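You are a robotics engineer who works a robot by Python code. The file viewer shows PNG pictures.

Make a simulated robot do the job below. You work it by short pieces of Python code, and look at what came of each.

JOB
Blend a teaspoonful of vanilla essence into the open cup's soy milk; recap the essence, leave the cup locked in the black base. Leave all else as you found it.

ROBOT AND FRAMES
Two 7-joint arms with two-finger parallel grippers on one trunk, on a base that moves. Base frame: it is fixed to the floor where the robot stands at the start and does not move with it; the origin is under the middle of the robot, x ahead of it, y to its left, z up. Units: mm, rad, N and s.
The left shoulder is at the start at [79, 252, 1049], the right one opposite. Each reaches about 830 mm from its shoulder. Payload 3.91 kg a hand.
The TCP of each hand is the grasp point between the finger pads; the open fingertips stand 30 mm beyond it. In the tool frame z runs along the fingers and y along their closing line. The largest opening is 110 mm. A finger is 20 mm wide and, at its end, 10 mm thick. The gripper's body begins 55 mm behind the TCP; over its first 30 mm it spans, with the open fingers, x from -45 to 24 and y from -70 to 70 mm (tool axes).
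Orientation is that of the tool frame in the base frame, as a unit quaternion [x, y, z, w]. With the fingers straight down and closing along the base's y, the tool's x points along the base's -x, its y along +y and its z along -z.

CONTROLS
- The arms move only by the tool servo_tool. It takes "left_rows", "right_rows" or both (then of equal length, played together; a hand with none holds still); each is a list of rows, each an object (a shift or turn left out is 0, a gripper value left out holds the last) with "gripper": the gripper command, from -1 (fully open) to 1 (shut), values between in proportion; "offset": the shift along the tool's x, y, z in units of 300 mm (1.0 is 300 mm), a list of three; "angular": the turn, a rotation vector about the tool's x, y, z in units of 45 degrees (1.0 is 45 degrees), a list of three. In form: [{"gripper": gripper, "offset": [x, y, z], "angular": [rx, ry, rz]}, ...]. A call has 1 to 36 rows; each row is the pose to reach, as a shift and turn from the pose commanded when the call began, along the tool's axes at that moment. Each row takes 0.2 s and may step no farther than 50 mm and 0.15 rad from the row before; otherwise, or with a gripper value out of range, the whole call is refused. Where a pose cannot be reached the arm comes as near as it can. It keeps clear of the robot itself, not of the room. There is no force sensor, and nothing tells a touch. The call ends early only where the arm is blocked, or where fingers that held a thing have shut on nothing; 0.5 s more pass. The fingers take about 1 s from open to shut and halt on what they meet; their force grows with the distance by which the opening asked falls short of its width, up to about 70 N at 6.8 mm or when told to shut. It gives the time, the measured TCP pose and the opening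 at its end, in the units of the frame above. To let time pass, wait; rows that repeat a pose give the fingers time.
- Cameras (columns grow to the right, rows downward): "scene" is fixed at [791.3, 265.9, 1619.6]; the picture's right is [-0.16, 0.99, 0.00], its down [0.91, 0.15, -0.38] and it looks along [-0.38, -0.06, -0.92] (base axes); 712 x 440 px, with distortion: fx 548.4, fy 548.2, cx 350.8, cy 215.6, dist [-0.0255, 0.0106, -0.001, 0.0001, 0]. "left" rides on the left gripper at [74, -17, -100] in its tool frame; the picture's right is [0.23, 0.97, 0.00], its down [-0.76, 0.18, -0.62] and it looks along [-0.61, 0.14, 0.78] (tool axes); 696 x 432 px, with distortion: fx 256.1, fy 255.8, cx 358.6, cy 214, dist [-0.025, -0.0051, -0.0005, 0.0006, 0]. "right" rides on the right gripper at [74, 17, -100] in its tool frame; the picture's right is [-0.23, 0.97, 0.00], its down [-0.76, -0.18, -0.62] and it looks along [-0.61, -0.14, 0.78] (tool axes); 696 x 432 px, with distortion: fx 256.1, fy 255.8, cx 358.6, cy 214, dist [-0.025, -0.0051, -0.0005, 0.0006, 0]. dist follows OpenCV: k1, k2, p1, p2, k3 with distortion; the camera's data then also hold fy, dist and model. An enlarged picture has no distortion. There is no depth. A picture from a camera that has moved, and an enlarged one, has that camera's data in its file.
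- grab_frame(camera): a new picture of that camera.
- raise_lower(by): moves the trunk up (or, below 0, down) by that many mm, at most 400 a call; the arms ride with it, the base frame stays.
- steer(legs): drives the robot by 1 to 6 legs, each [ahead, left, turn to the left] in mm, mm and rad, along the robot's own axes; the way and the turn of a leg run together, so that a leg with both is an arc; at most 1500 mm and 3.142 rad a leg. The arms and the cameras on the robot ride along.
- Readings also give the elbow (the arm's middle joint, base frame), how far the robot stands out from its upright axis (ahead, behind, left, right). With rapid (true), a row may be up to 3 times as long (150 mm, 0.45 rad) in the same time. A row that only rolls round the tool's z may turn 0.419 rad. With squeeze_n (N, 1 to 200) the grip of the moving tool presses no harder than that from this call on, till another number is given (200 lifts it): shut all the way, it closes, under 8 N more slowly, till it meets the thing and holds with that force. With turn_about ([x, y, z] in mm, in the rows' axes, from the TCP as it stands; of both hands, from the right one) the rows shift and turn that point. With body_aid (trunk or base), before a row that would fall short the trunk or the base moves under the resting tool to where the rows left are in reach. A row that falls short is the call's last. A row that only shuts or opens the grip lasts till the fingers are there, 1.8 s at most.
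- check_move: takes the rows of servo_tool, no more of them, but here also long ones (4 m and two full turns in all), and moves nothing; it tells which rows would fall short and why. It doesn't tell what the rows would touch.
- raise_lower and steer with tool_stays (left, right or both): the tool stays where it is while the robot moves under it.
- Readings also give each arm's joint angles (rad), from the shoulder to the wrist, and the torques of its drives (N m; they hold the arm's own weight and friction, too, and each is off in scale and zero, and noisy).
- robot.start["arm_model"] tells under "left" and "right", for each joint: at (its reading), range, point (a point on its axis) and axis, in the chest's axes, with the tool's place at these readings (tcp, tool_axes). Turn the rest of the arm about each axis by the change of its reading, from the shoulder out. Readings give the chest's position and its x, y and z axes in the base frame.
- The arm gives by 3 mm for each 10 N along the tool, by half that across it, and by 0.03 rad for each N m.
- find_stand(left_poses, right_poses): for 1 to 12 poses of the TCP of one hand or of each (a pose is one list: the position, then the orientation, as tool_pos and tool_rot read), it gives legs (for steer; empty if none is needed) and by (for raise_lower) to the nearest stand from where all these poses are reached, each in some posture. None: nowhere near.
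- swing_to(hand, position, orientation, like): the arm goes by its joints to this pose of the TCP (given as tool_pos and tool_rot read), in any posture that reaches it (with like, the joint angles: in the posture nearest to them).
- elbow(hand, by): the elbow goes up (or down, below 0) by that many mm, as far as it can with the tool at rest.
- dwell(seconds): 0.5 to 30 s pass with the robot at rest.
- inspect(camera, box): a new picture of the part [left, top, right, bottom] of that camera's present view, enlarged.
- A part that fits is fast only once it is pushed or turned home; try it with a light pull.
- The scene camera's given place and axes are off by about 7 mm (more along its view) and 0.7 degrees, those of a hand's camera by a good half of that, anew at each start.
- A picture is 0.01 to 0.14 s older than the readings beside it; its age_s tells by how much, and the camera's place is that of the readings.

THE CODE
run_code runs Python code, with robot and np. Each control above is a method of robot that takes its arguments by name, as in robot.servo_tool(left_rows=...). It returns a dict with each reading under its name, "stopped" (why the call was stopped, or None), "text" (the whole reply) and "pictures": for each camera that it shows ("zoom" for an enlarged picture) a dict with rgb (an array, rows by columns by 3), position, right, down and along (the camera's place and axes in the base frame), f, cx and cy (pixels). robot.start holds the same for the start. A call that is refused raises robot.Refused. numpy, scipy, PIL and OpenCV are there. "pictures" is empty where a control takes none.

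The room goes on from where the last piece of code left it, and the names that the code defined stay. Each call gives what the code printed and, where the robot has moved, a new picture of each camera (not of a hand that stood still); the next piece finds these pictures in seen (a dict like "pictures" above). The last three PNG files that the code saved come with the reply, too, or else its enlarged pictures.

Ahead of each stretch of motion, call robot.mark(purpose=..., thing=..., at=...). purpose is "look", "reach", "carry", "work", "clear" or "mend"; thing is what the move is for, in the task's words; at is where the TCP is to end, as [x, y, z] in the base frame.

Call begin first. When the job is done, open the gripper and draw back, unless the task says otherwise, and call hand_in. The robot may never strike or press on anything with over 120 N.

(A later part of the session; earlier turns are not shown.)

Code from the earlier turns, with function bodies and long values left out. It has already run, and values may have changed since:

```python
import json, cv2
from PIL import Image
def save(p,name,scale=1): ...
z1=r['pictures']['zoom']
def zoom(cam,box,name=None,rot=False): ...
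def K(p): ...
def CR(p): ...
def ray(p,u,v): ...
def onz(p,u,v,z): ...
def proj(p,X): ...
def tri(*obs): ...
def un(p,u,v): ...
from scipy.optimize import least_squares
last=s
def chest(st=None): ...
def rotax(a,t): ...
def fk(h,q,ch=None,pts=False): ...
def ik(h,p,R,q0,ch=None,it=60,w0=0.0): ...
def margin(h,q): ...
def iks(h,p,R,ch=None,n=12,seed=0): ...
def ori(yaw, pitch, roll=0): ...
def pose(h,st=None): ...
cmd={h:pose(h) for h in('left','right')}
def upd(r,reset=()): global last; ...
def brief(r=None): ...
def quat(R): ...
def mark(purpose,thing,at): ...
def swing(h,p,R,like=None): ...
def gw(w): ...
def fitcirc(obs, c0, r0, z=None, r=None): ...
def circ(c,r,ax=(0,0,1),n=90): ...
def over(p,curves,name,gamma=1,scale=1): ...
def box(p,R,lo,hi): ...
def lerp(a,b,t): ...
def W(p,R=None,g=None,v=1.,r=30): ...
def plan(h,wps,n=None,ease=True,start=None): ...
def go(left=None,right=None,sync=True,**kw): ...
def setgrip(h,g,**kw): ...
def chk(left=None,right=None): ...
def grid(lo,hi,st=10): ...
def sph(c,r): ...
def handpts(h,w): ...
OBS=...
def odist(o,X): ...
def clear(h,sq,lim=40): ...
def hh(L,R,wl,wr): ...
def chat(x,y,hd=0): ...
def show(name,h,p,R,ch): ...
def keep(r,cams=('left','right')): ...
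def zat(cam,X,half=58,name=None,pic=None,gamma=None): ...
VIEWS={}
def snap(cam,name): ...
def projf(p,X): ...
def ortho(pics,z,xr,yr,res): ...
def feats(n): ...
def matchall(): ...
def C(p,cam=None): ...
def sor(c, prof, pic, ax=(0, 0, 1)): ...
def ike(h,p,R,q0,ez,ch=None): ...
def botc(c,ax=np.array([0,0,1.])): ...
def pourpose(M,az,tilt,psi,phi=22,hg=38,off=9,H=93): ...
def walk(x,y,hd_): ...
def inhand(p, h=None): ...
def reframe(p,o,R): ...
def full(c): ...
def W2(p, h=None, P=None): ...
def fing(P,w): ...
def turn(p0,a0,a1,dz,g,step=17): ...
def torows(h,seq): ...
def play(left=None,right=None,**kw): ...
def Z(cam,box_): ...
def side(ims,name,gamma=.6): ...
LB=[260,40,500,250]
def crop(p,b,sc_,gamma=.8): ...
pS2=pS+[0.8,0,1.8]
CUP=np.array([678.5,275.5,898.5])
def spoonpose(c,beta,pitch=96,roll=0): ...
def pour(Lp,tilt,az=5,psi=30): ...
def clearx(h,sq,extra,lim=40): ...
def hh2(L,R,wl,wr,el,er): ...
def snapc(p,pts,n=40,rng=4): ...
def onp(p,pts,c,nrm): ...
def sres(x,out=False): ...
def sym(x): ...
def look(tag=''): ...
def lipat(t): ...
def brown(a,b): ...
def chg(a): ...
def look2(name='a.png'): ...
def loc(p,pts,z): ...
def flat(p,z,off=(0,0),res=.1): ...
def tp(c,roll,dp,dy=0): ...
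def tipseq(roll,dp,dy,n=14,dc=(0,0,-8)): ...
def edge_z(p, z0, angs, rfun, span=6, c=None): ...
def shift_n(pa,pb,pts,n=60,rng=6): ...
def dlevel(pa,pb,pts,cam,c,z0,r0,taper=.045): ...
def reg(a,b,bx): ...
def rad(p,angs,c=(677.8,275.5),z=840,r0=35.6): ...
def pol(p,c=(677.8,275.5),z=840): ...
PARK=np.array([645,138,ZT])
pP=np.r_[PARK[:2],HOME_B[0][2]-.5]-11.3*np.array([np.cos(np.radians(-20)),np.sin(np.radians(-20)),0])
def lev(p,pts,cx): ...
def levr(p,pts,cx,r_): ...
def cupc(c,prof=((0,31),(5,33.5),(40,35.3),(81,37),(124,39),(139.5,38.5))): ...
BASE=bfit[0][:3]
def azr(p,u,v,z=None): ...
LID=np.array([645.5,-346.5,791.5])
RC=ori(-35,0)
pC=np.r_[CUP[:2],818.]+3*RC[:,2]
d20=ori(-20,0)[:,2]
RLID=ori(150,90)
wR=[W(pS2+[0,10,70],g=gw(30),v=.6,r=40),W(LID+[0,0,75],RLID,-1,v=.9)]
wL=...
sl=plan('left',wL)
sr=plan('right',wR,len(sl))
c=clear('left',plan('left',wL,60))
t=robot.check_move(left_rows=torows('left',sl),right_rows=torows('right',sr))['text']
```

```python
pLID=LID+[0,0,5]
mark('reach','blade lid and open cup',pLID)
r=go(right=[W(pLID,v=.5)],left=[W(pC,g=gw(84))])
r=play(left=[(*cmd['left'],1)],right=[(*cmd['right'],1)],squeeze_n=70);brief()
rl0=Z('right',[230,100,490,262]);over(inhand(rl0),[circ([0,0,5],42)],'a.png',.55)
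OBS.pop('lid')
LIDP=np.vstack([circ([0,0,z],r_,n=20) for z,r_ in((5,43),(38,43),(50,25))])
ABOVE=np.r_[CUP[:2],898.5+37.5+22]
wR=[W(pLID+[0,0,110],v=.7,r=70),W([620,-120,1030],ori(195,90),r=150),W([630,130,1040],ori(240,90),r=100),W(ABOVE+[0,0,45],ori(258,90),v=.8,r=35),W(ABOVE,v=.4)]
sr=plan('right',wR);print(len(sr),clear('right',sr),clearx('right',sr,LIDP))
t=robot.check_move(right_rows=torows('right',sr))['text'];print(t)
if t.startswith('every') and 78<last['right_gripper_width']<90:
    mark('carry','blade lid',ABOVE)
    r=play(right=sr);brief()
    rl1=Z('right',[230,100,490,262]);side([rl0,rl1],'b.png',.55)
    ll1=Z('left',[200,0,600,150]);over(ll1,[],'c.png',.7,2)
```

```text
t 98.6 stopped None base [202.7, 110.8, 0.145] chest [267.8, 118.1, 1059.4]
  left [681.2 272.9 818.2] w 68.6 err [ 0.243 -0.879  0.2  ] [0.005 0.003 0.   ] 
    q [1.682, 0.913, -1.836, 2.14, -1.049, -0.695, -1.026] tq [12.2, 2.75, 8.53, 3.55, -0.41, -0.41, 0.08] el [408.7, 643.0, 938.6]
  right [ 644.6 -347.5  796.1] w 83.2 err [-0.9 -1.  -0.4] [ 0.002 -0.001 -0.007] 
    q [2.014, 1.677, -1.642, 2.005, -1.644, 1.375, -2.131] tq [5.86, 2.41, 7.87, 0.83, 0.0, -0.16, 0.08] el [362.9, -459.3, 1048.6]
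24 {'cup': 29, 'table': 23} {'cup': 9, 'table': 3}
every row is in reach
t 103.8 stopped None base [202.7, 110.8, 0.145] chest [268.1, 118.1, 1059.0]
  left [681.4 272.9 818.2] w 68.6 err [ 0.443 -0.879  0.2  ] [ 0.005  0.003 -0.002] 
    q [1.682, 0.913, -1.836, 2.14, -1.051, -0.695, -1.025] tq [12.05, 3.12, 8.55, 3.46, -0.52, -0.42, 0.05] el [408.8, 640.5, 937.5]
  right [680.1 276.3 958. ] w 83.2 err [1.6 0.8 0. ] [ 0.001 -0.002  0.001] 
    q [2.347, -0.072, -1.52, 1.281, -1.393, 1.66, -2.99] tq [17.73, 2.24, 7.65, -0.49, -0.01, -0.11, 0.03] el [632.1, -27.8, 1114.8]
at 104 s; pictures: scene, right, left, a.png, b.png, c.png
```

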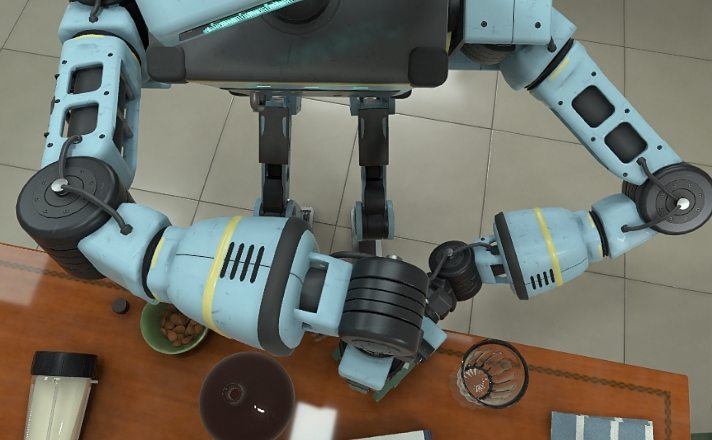

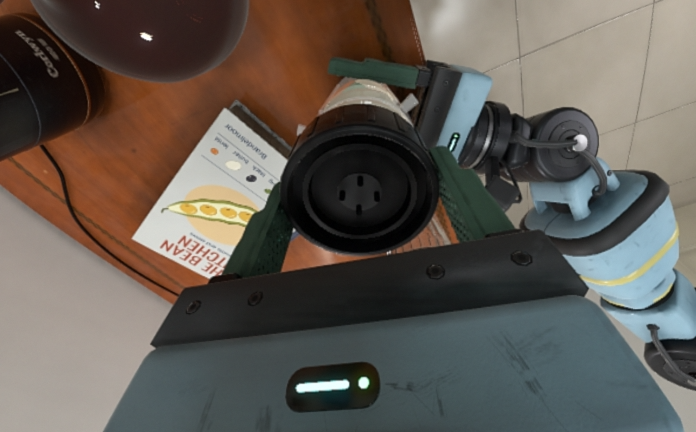

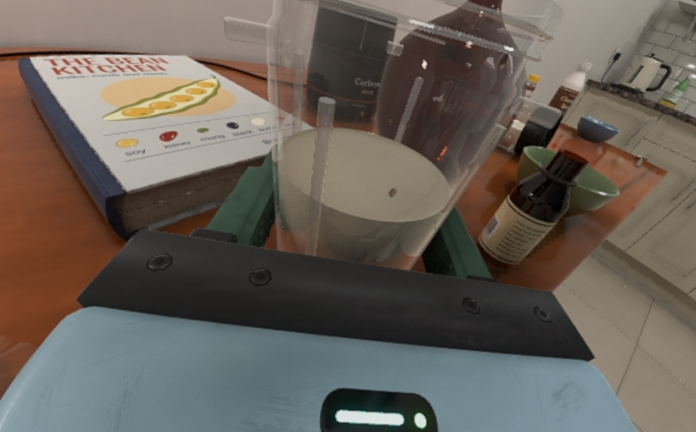

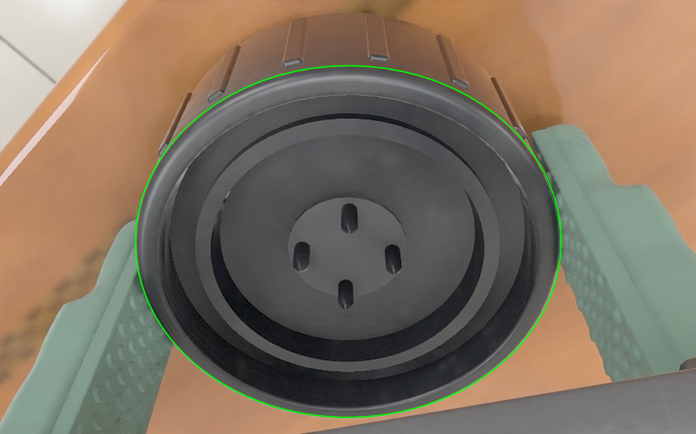

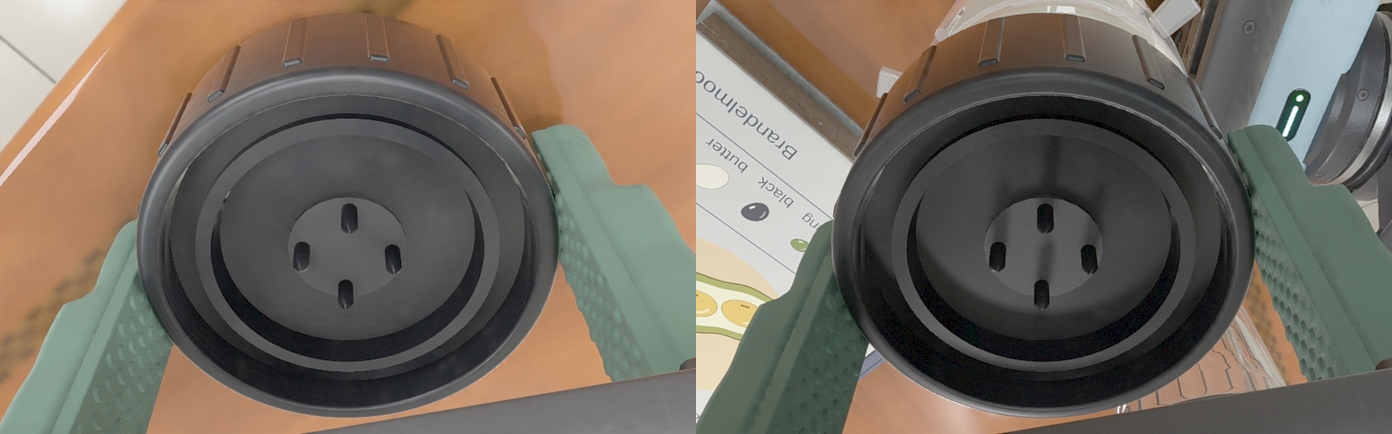

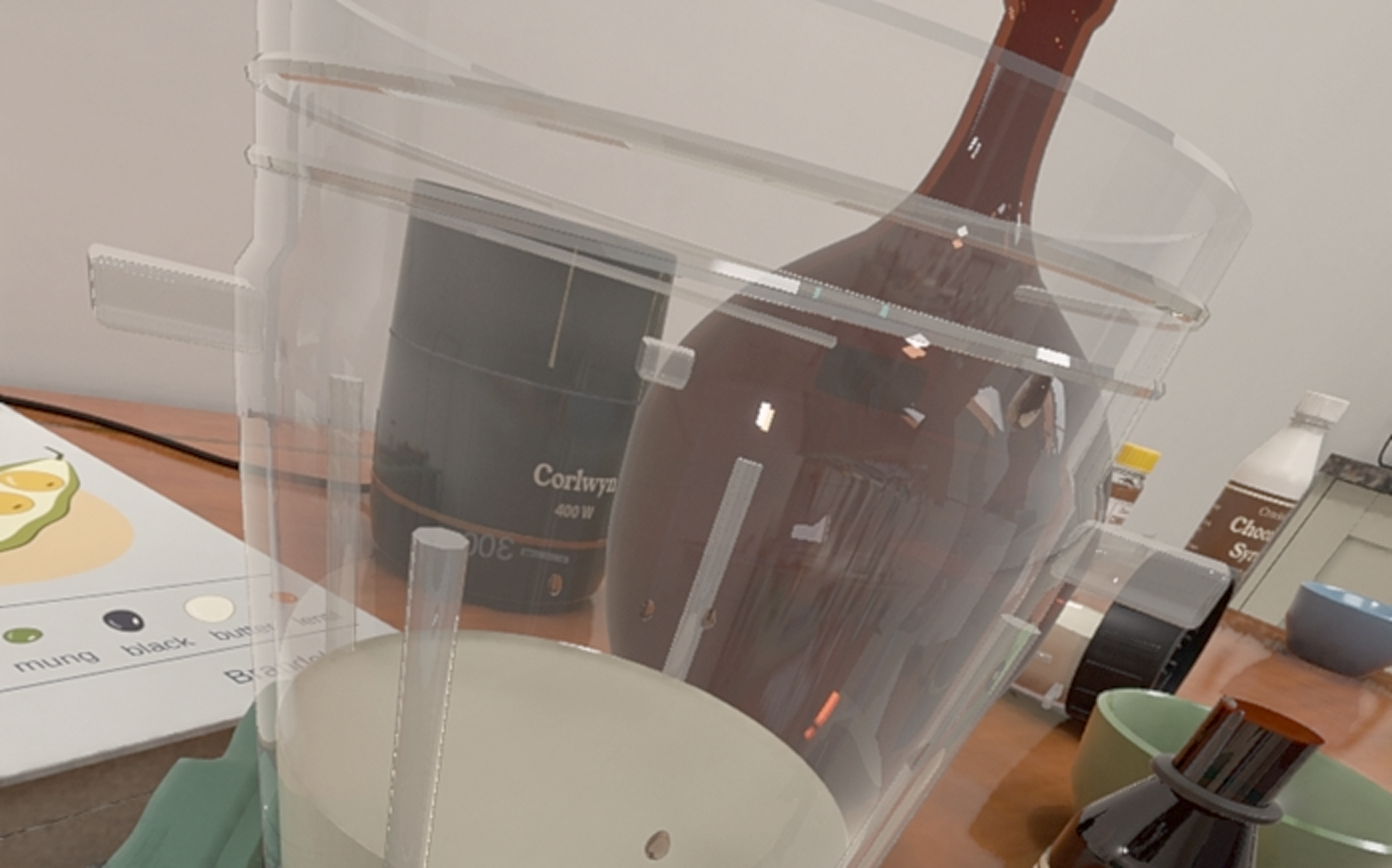

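```python
Lc=W2(ll1)
def tabpos(x,k,r_=49): a=np.radians(x[3]+120*k);return np.array([x[0]+r_*np.cos(a),x[1]+r_*np.sin(a),x[2]])
obsT=[(0,(47,137.5)),(-1,(333,181.5)),(1,(605,299))]
def rdist(p,u,v,c):
    o,d=ray(p,u,v);n_=np.cross(d,[0,0,1]);n_/=np.linalg.norm(n_);t=((c-o[:2])@d[:2])/(d[:2]@d[:2]);return round(float((np.r_[c,0]-o)@n_),2),round(float(o[2]+t*d[2]),1)
ft=least_squares(lambda x:np.concatenate([proj(Lc,tabpos(x,k))-uv for k,uv in obsT]),[678,275,883,79]);print(ft.x,ft.fun)
print('neck sides',rdist(Lc,128,15,ft.x[:2]),rdist(Lc,613,133,ft.x[:2]),'body',rdist(Lc,119,200,ft.x[:2]),rdist(Lc,478,370,ft.x[:2]),'rim',rdist(Lc,625,105,ft.x[:2]))
rt=Z('right',[270,55,450,167]);Rt=W2(rt)
over(Rt,[[tabpos(ft.x,k)] for k in(0,1,2)]+[circ([*ft.x[:2],901],38),circ([*ft.x[:2],886],39)],'a.png',.6,2)
```

```text
[677.586 276.287 880.53   78.404] [-0.25   0.702  0.485 -0.656  0.01  -0.405]
neck sides (37.87, 896.3) (-37.79, 899.1) body (38.89, 873.4) (-38.29, 862.2) rim (-37.31, 902.1)
at 104 s; pictures: a.png
```

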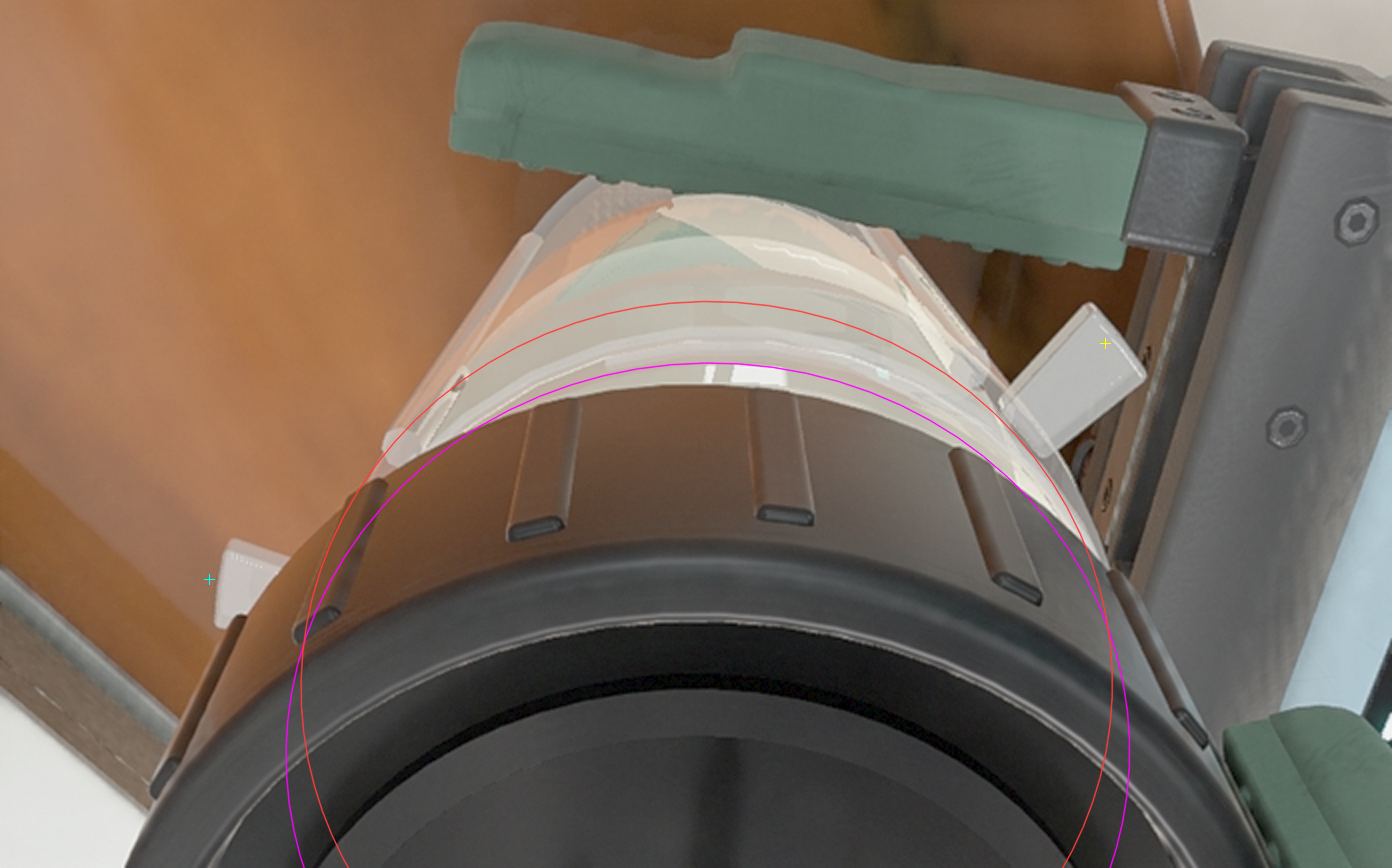

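```python
TABX=ft.x.copy();CX=np.array([676.9,276.4])
mark('carry','blade lid',[*CX,933])
r=go(right=[W([*CX,945],ori(256,90),v=.25,r=5),W([*CX,933],v=.12)]);brief()
ll2=Z('left',[200,0,600,150]);over(ll2,[],'a.png',.6,2)
```

```text
t 105.0 stopped None base [202.7, 110.8, 0.145] chest [267.6, 117.9, 1059.2]
  left [681.3 272.9 818.2] w 68.6 err [ 0.343 -0.879  0.2  ] [ 0.005  0.001 -0.003] 
    q [1.682, 0.911, -1.836, 2.138, -1.052, -0.695, -1.021] tq [12.05, 2.74, 8.59, 4.17, -0.46, -0.14, 0.1] el [408.8, 640.5, 937.5]
  right [678.2 275.6 936.3] w 83.2 err [ 1.3 -0.8  3.3] [0.005 0.007 0.003] 
    q [2.313, -0.07, -1.539, 1.3, -1.412, 1.628, -2.948] tq [13.86, 0.5, 4.72, -0.31, -0.7, -0.27, 0.05] el [635.3, -27.9, 1100.4]
at 105 s; pictures: scene, right, left, a.png
```

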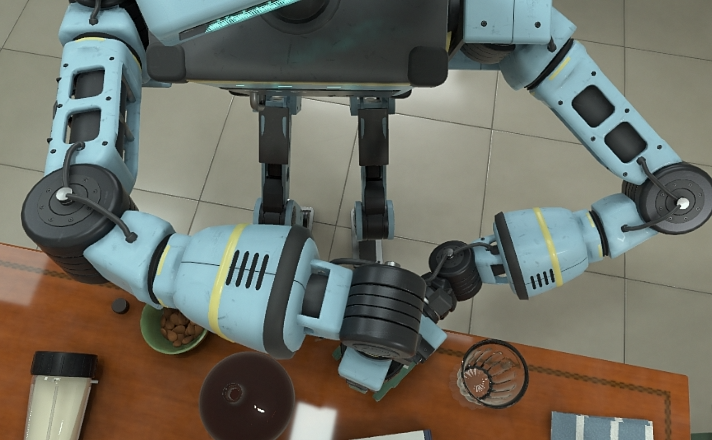

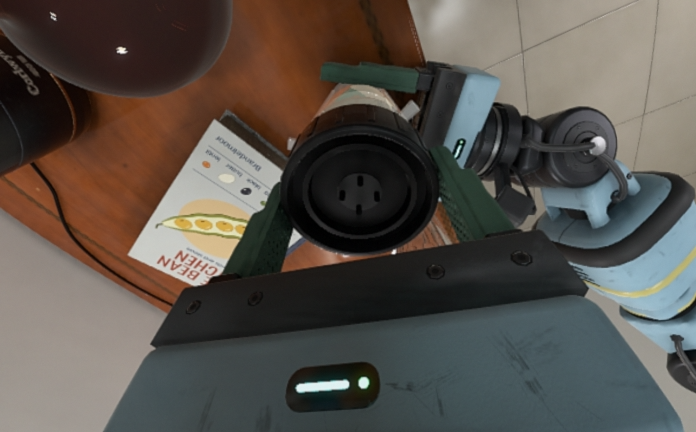

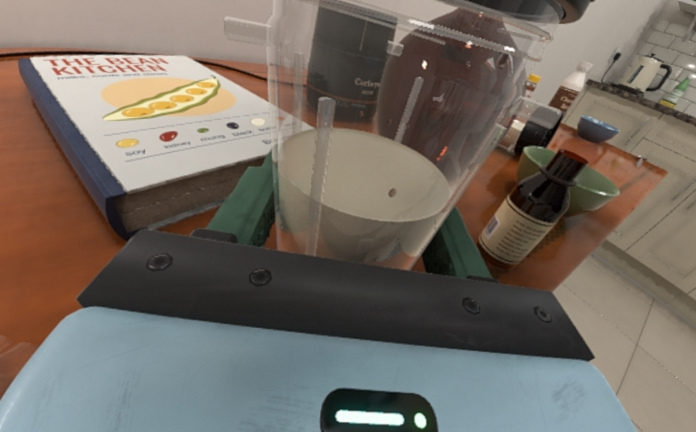

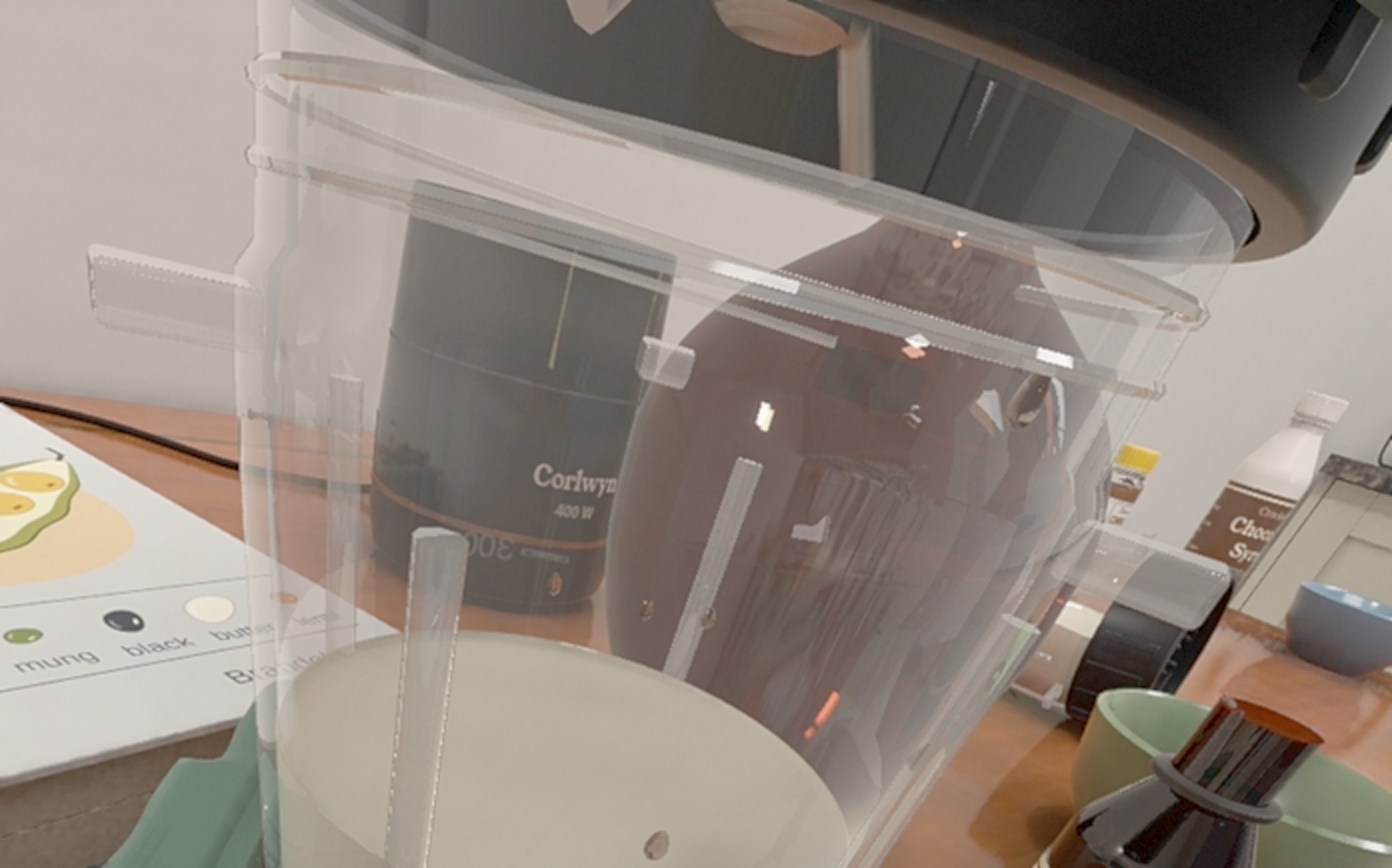

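```python
def fitproj(p,pts,x0,fix={}):
    def res(x):
        x=x.copy()
        for k,v in fix.items(): x[k]=v
        uv=proj(p,circ(x[:3],x[3],n=721));o=[]
        for q in np.array(pts,float):
            k=min(719,np.linalg.norm(uv-q,axis=1).argmin());t=uv[k+1]-uv[k];o.append((t[0]*(q-uv[k])[1]-t[1]*(q-uv[k])[0])/np.linalg.norm(t))
        return np.r_[o,1e-3*(x-x0)]
    f=least_squares(res,np.array(x0,float));return f.x,round(float(np.sqrt(np.mean(f.fun**2))),2)
lr=Z('left',[490,0,606,72]);lq=Z('left',[235,0,351,72]);side([lq,lr],'a.png',.55)
print('rim',fitproj(Lc,np.array([(875,0),(1060,72),(1180,135),(1238,183),(1251,215)])/2,[677.6,276.3,902,37.8],{3:37.8,0:677.6,1:276.3}))
print('lid inner',fitproj(Lc,np.array([(850,0),(1000,60),(1100,107),(1200,165),(1248,208),(1254,228),(1245,243)])/2,[677.6,276.3,900,38.5],{3:38.5}))
rt=Z('right',[270,55,450,167]);over(W2(rt,P=(np.r_[CX,936.3],cmd['right'][1])),[[tabpos([*CX,880.5,78.4],k)] for k in(0,1,2)],'b.png',.6,2)
print('lid side',rdist(Lc,670,104,TABX[:2]))
```

```text
rim (array([677.6 , 276.3 , 901.48,  37.8 ]), 0.54)
lid inner (array([675.01 , 283.123, 899.811,  38.5  ]), 0.29)
lid side (-42.06, 902.7)
at 105 s; pictures: a.png, b.png
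```

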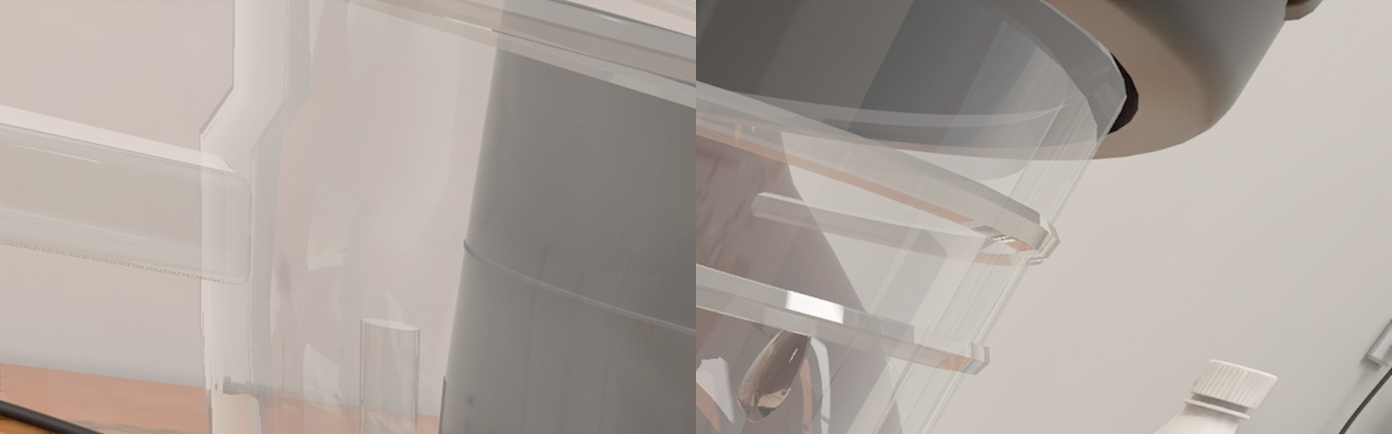

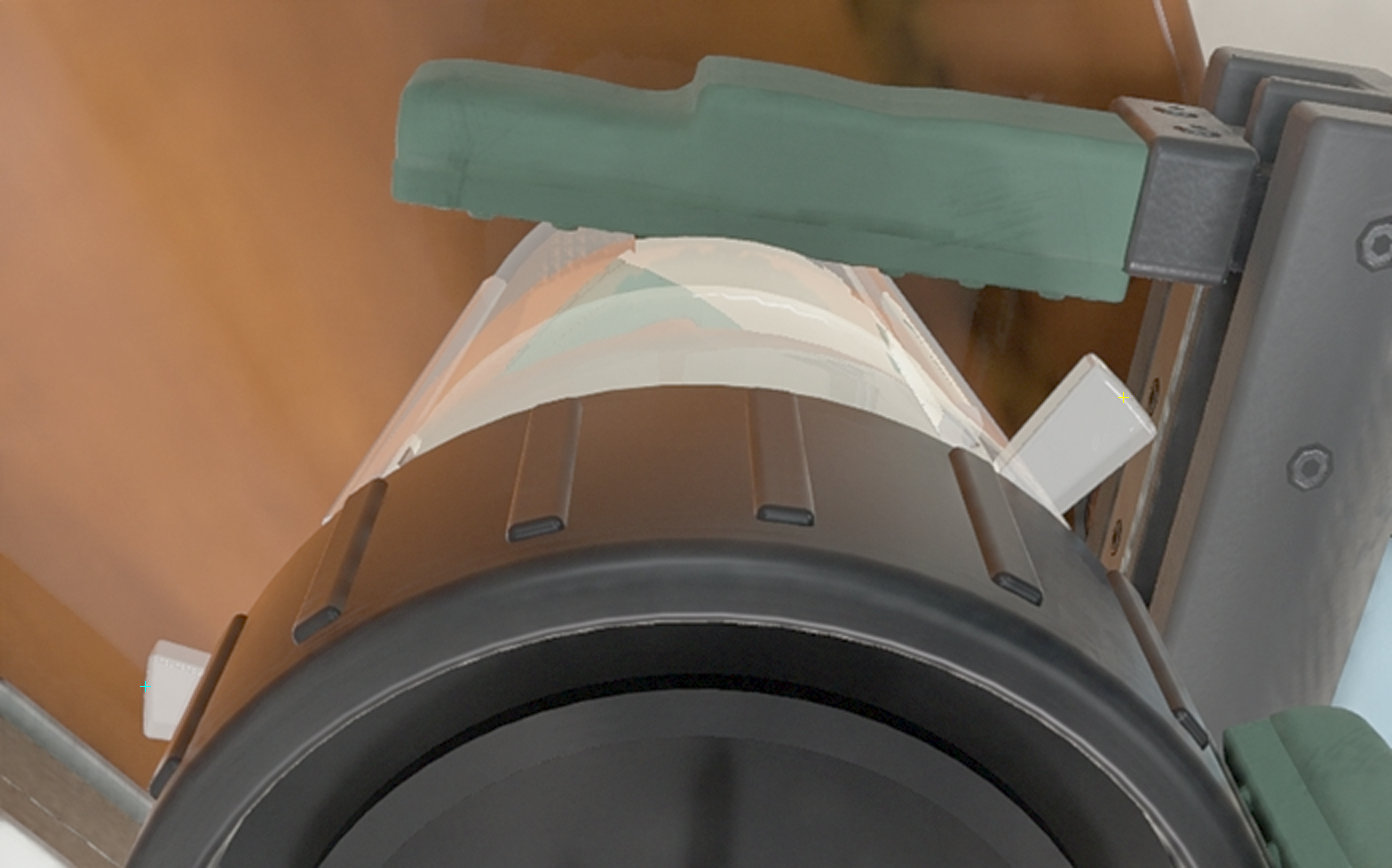

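```python
mark('work','blade lid onto the cup',[*CX,931])
r=play(right=turn(np.r_[CX,933.],256,106,-2,1,step=13));brief()
ll3=Z('left',[200,0,600,150]);over(ll3,[],'a.png',.6,2)
```

```text
t 108.1 stopped None base [202.7, 110.8, 0.145] chest [268.0, 118.2, 1059.2]
  left [681.8 272.9 815.3] w 67.9 err [ 0.843 -0.879 -2.7  ] [ 0.004  0.008 -0.059] 
    q [1.677, 0.923, -1.827, 2.114, -1.141, -0.623, -0.932] tq [17.09, 3.28, 15.18, 5.78, -0.75, -2.33, -0.07] el [408.0, 640.4, 938.4]
  right [677.7 275.7 934.8] w 81.9 err [ 0.8 -0.7  3.8] [-0.004  0.005  0.059] 
    q [2.403, -0.075, -1.665, 1.304, -1.288, 1.534, -0.401] tq [13.89, 4.12, 3.29, -2.97, -0.81, -0.59, 1.98] el [629.0, -27.4, 1128.2]
at 108 s; pictures: scene, right, left, a.png
```

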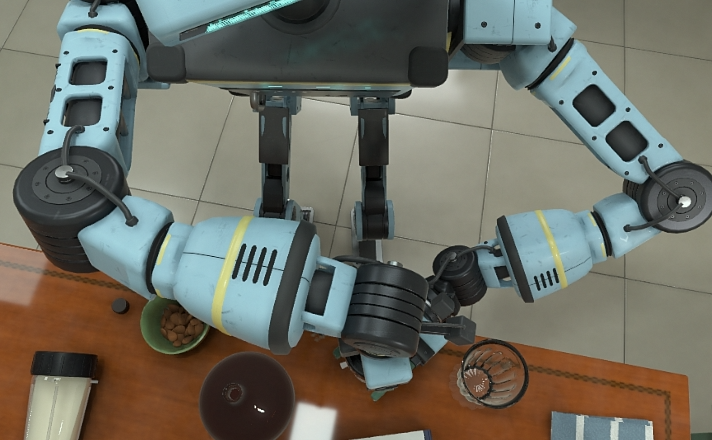

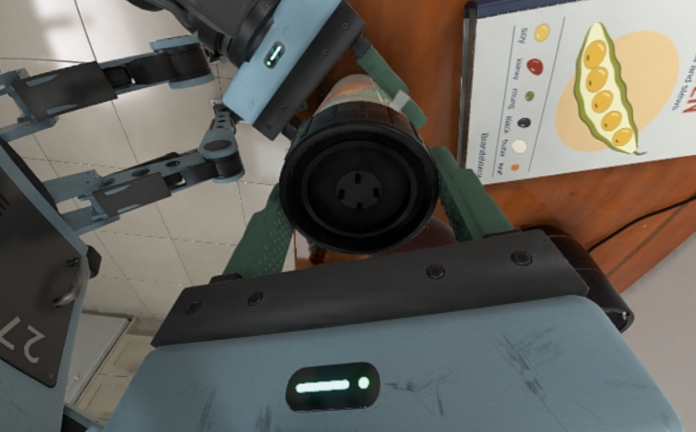

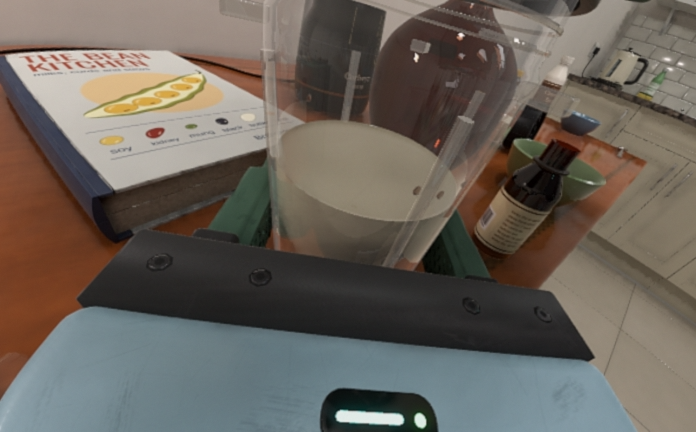

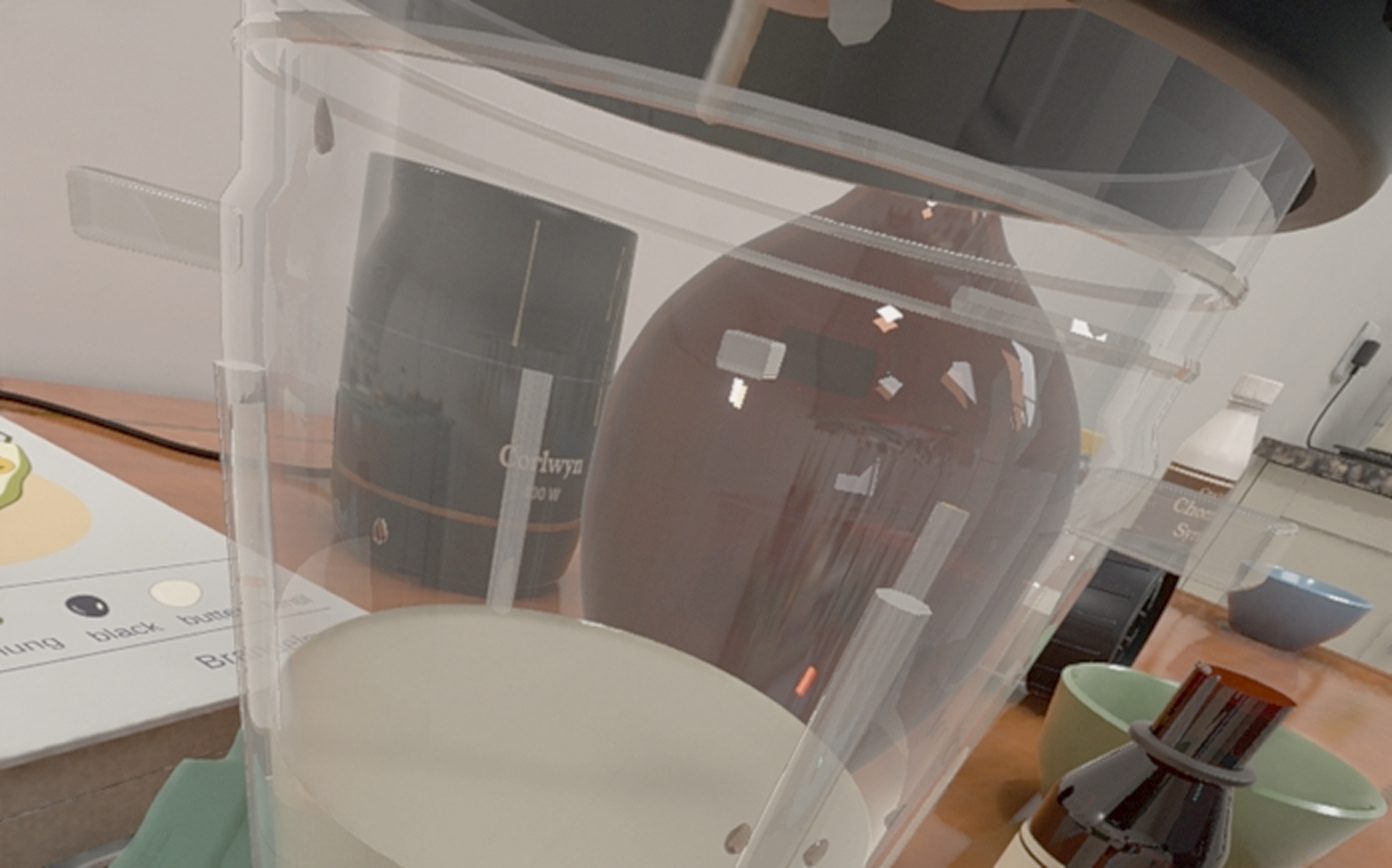

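```python
mark('mend','blade lid onto the cup',[*CX,931])
r=play(right=turn(np.r_[CX,931.],106,118,0,1,step=4));brief()
ll4=Z('left',[200,0,600,150]);over(ll4,[],'a.png',.6,2)
rl2=Z('right',[230,100,490,262]);over(inhand(rl2),[circ([0,0,5],42)],'b.png',.55)
```

```text
t 109.2 stopped None base [202.7, 110.8, 0.145] chest [268.0, 118.2, 1059.2]
  left [683.7 274.7 815.5] w 67.9 err [ 2.743  0.921 -2.5  ] [0.009 0.005 0.039] 
    q [1.672, 0.901, -1.838, 2.14, -1.012, -0.742, -1.066] tq [15.98, 1.48, 13.45, 6.82, -1.75, -0.5, 0.31] el [410.2, 636.9, 934.5]
  right [679.3 276.9 935.7] w 81.9 err [2.4 0.5 4.7] [ 0.006  0.006 -0.05 ] 
    q [2.395, -0.075, -1.655, 1.297, -1.3, 1.538, -0.506] tq [14.54, 2.4, 3.56, -0.15, -1.0, 0.02, -0.95] el [629.6, -28.5, 1124.7]
at 109 s; pictures: scene, right, left, a.png, b.png
```

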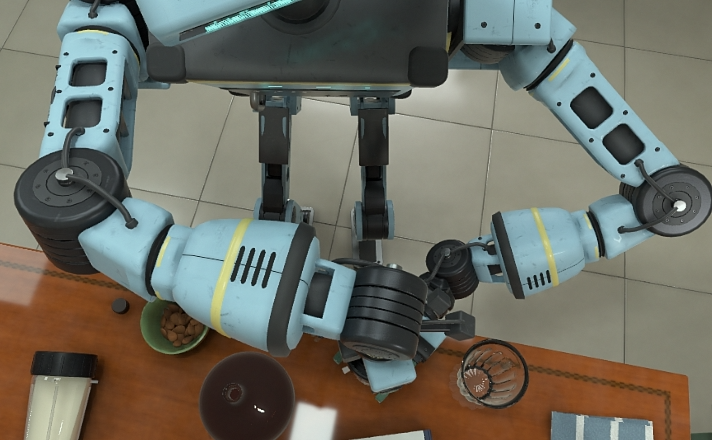

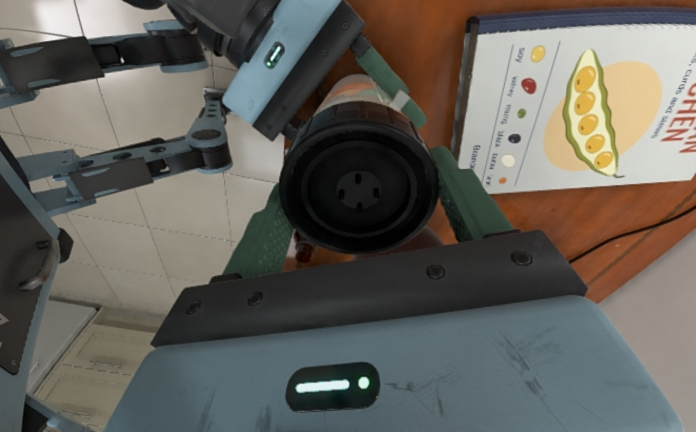

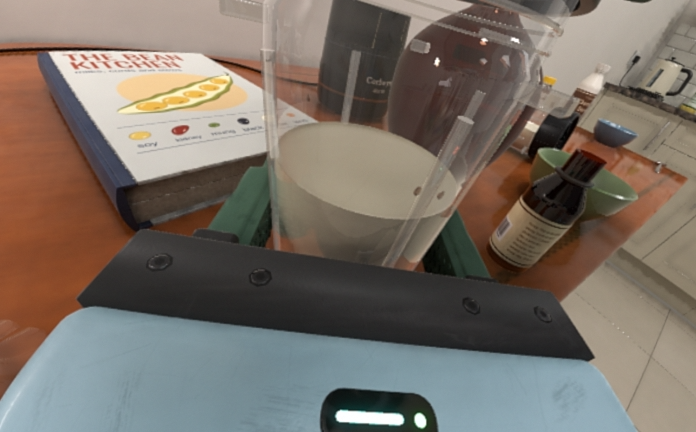

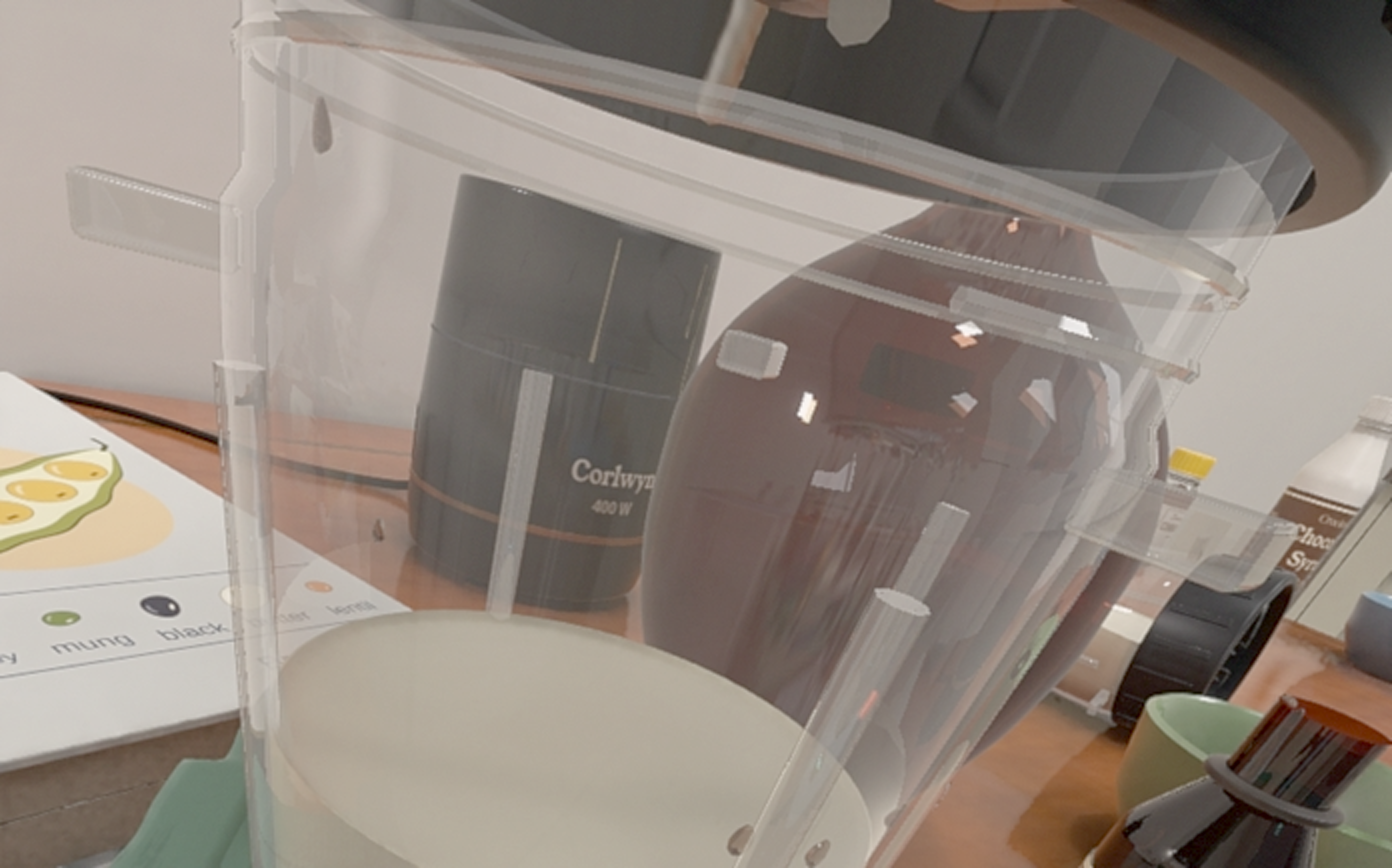

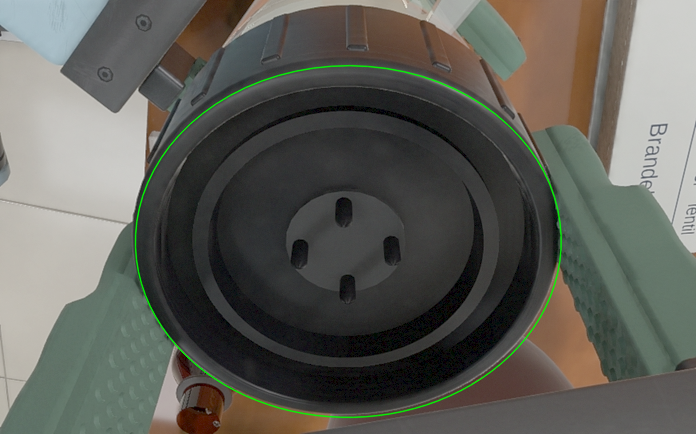

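```python
mark('mend','blade lid',[*CX,936])
r=play(right=turn(np.r_[CX,931.],118,134,5,1,step=4));brief()
ll5=Z('left',[200,0,600,150]);over(ll5,[],'a.png',.6,2)
rl3=Z('right',[230,100,490,262]);over(inhand(rl3),[circ([0,0,5],42)],'b.png',.55)
```

```text
t 110.7 stopped None base [202.7, 110.8, 0.145] chest [268.7, 118.0, 1058.4]
  left [682.8 276.  815.5] w 68.8 err [ 1.843  2.221 -2.5  ] [-0.     0.003  0.047] 
    q [1.669, 0.902, -1.834, 2.15, -1.011, -0.754, -1.07] tq [15.6, 1.62, 11.05, 6.33, -1.61, 0.3, 0.08] el [409.3, 639.5, 934.6]
  right [679.3 276.4 936.7] w 81.9 err [2.4 0.  0.7] [-0.002  0.001 -0.051] 
    q [2.403, -0.075, -1.656, 1.295, -1.299, 1.543, -0.785] tq [16.18, 1.32, 7.38, 0.63, -0.2, -0.33, -1.35] el [633.8, -25.9, 1127.1]
at 111 s; pictures: scene, right, left, a.png, b.png
```

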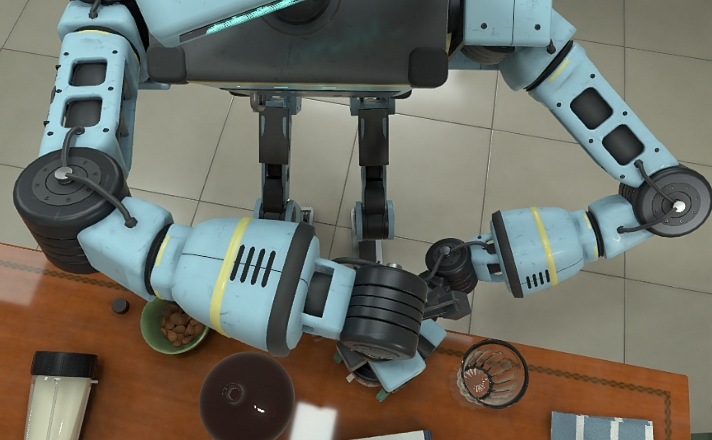

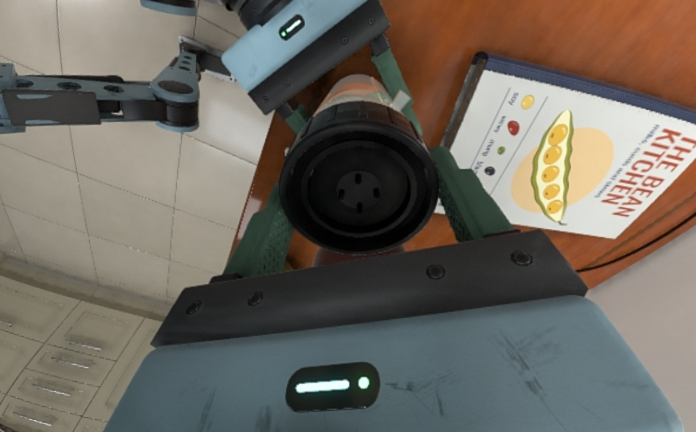

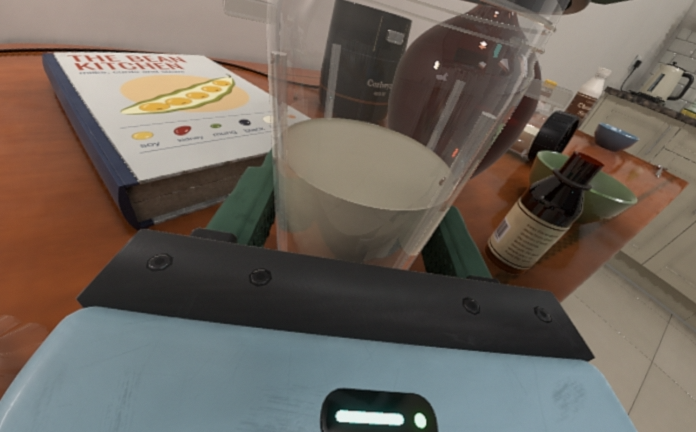

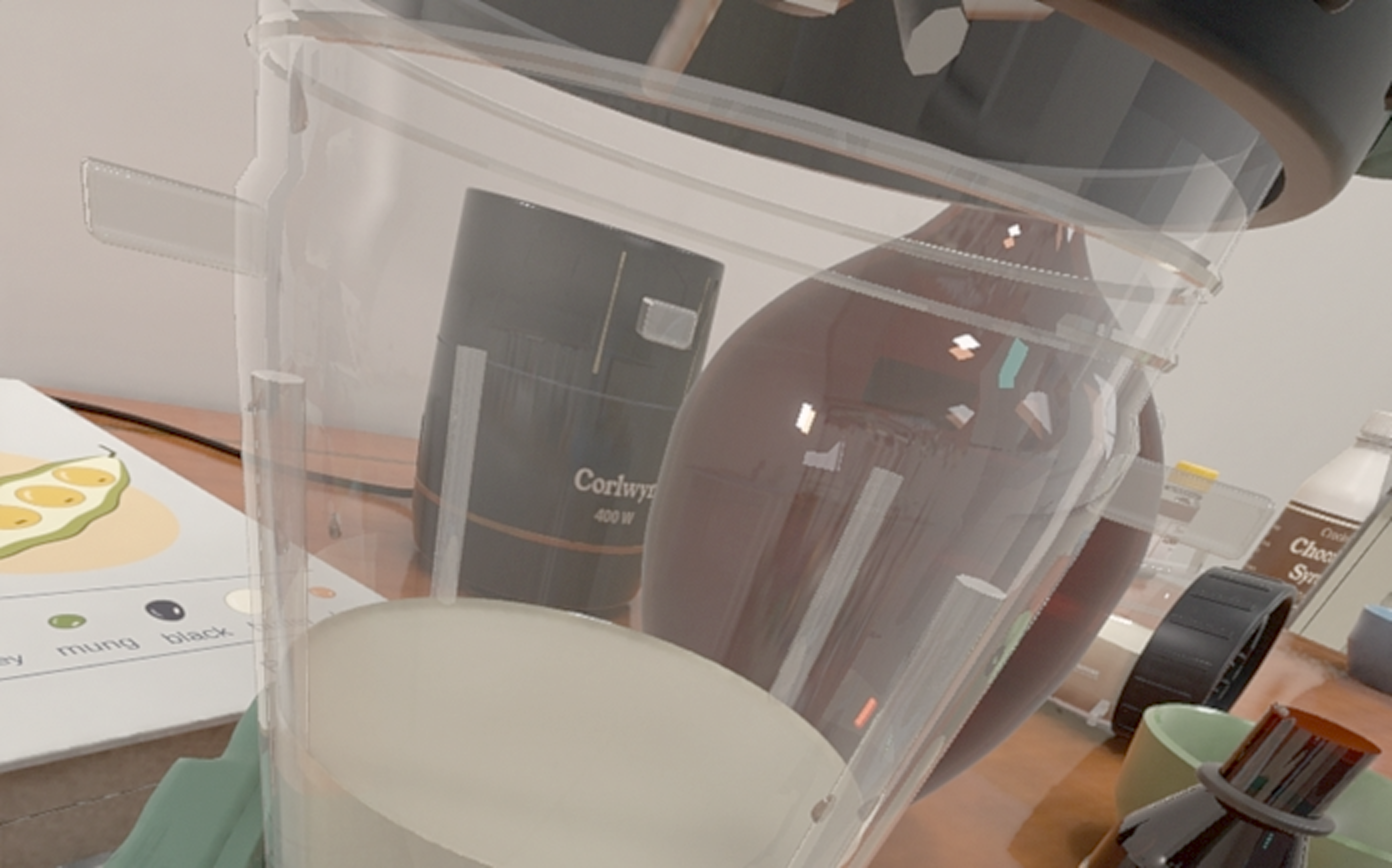

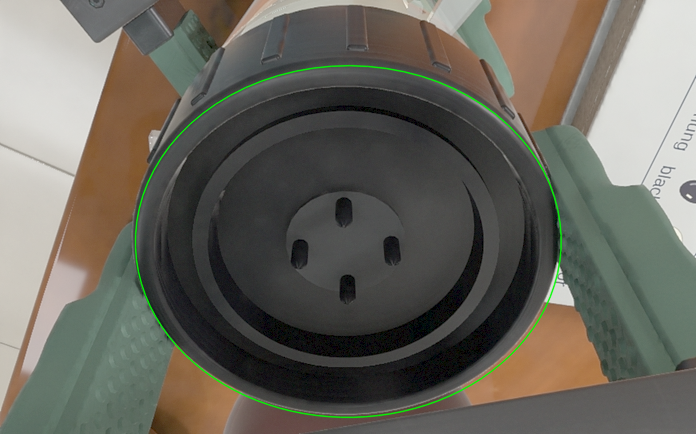

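```python
la=Z('left',[250,0,420,70]);lb=Z('left',[420,0,610,78])
def enh(p,g=.5,sc_=2): return cv2.resize((255*(p['rgb']/255.)**g).astype(np.uint8),None,fx=sc_,fy=sc_,interpolation=cv2.INTER_CUBIC)
Image.fromarray(enh(la,.6)).save('a.png');Image.fromarray(enh(lb,.6)).save('b.png')
k=VIEWS['L6']['tiles'][5];Image.fromarray(np.hstack([crop(k,[420,100,696,300],3,.6),crop(z1,[40,240,230,440],3,.6)])).save('c.png')
```

```text
at 111 s; pictures: a.png, b.png, c.png
```

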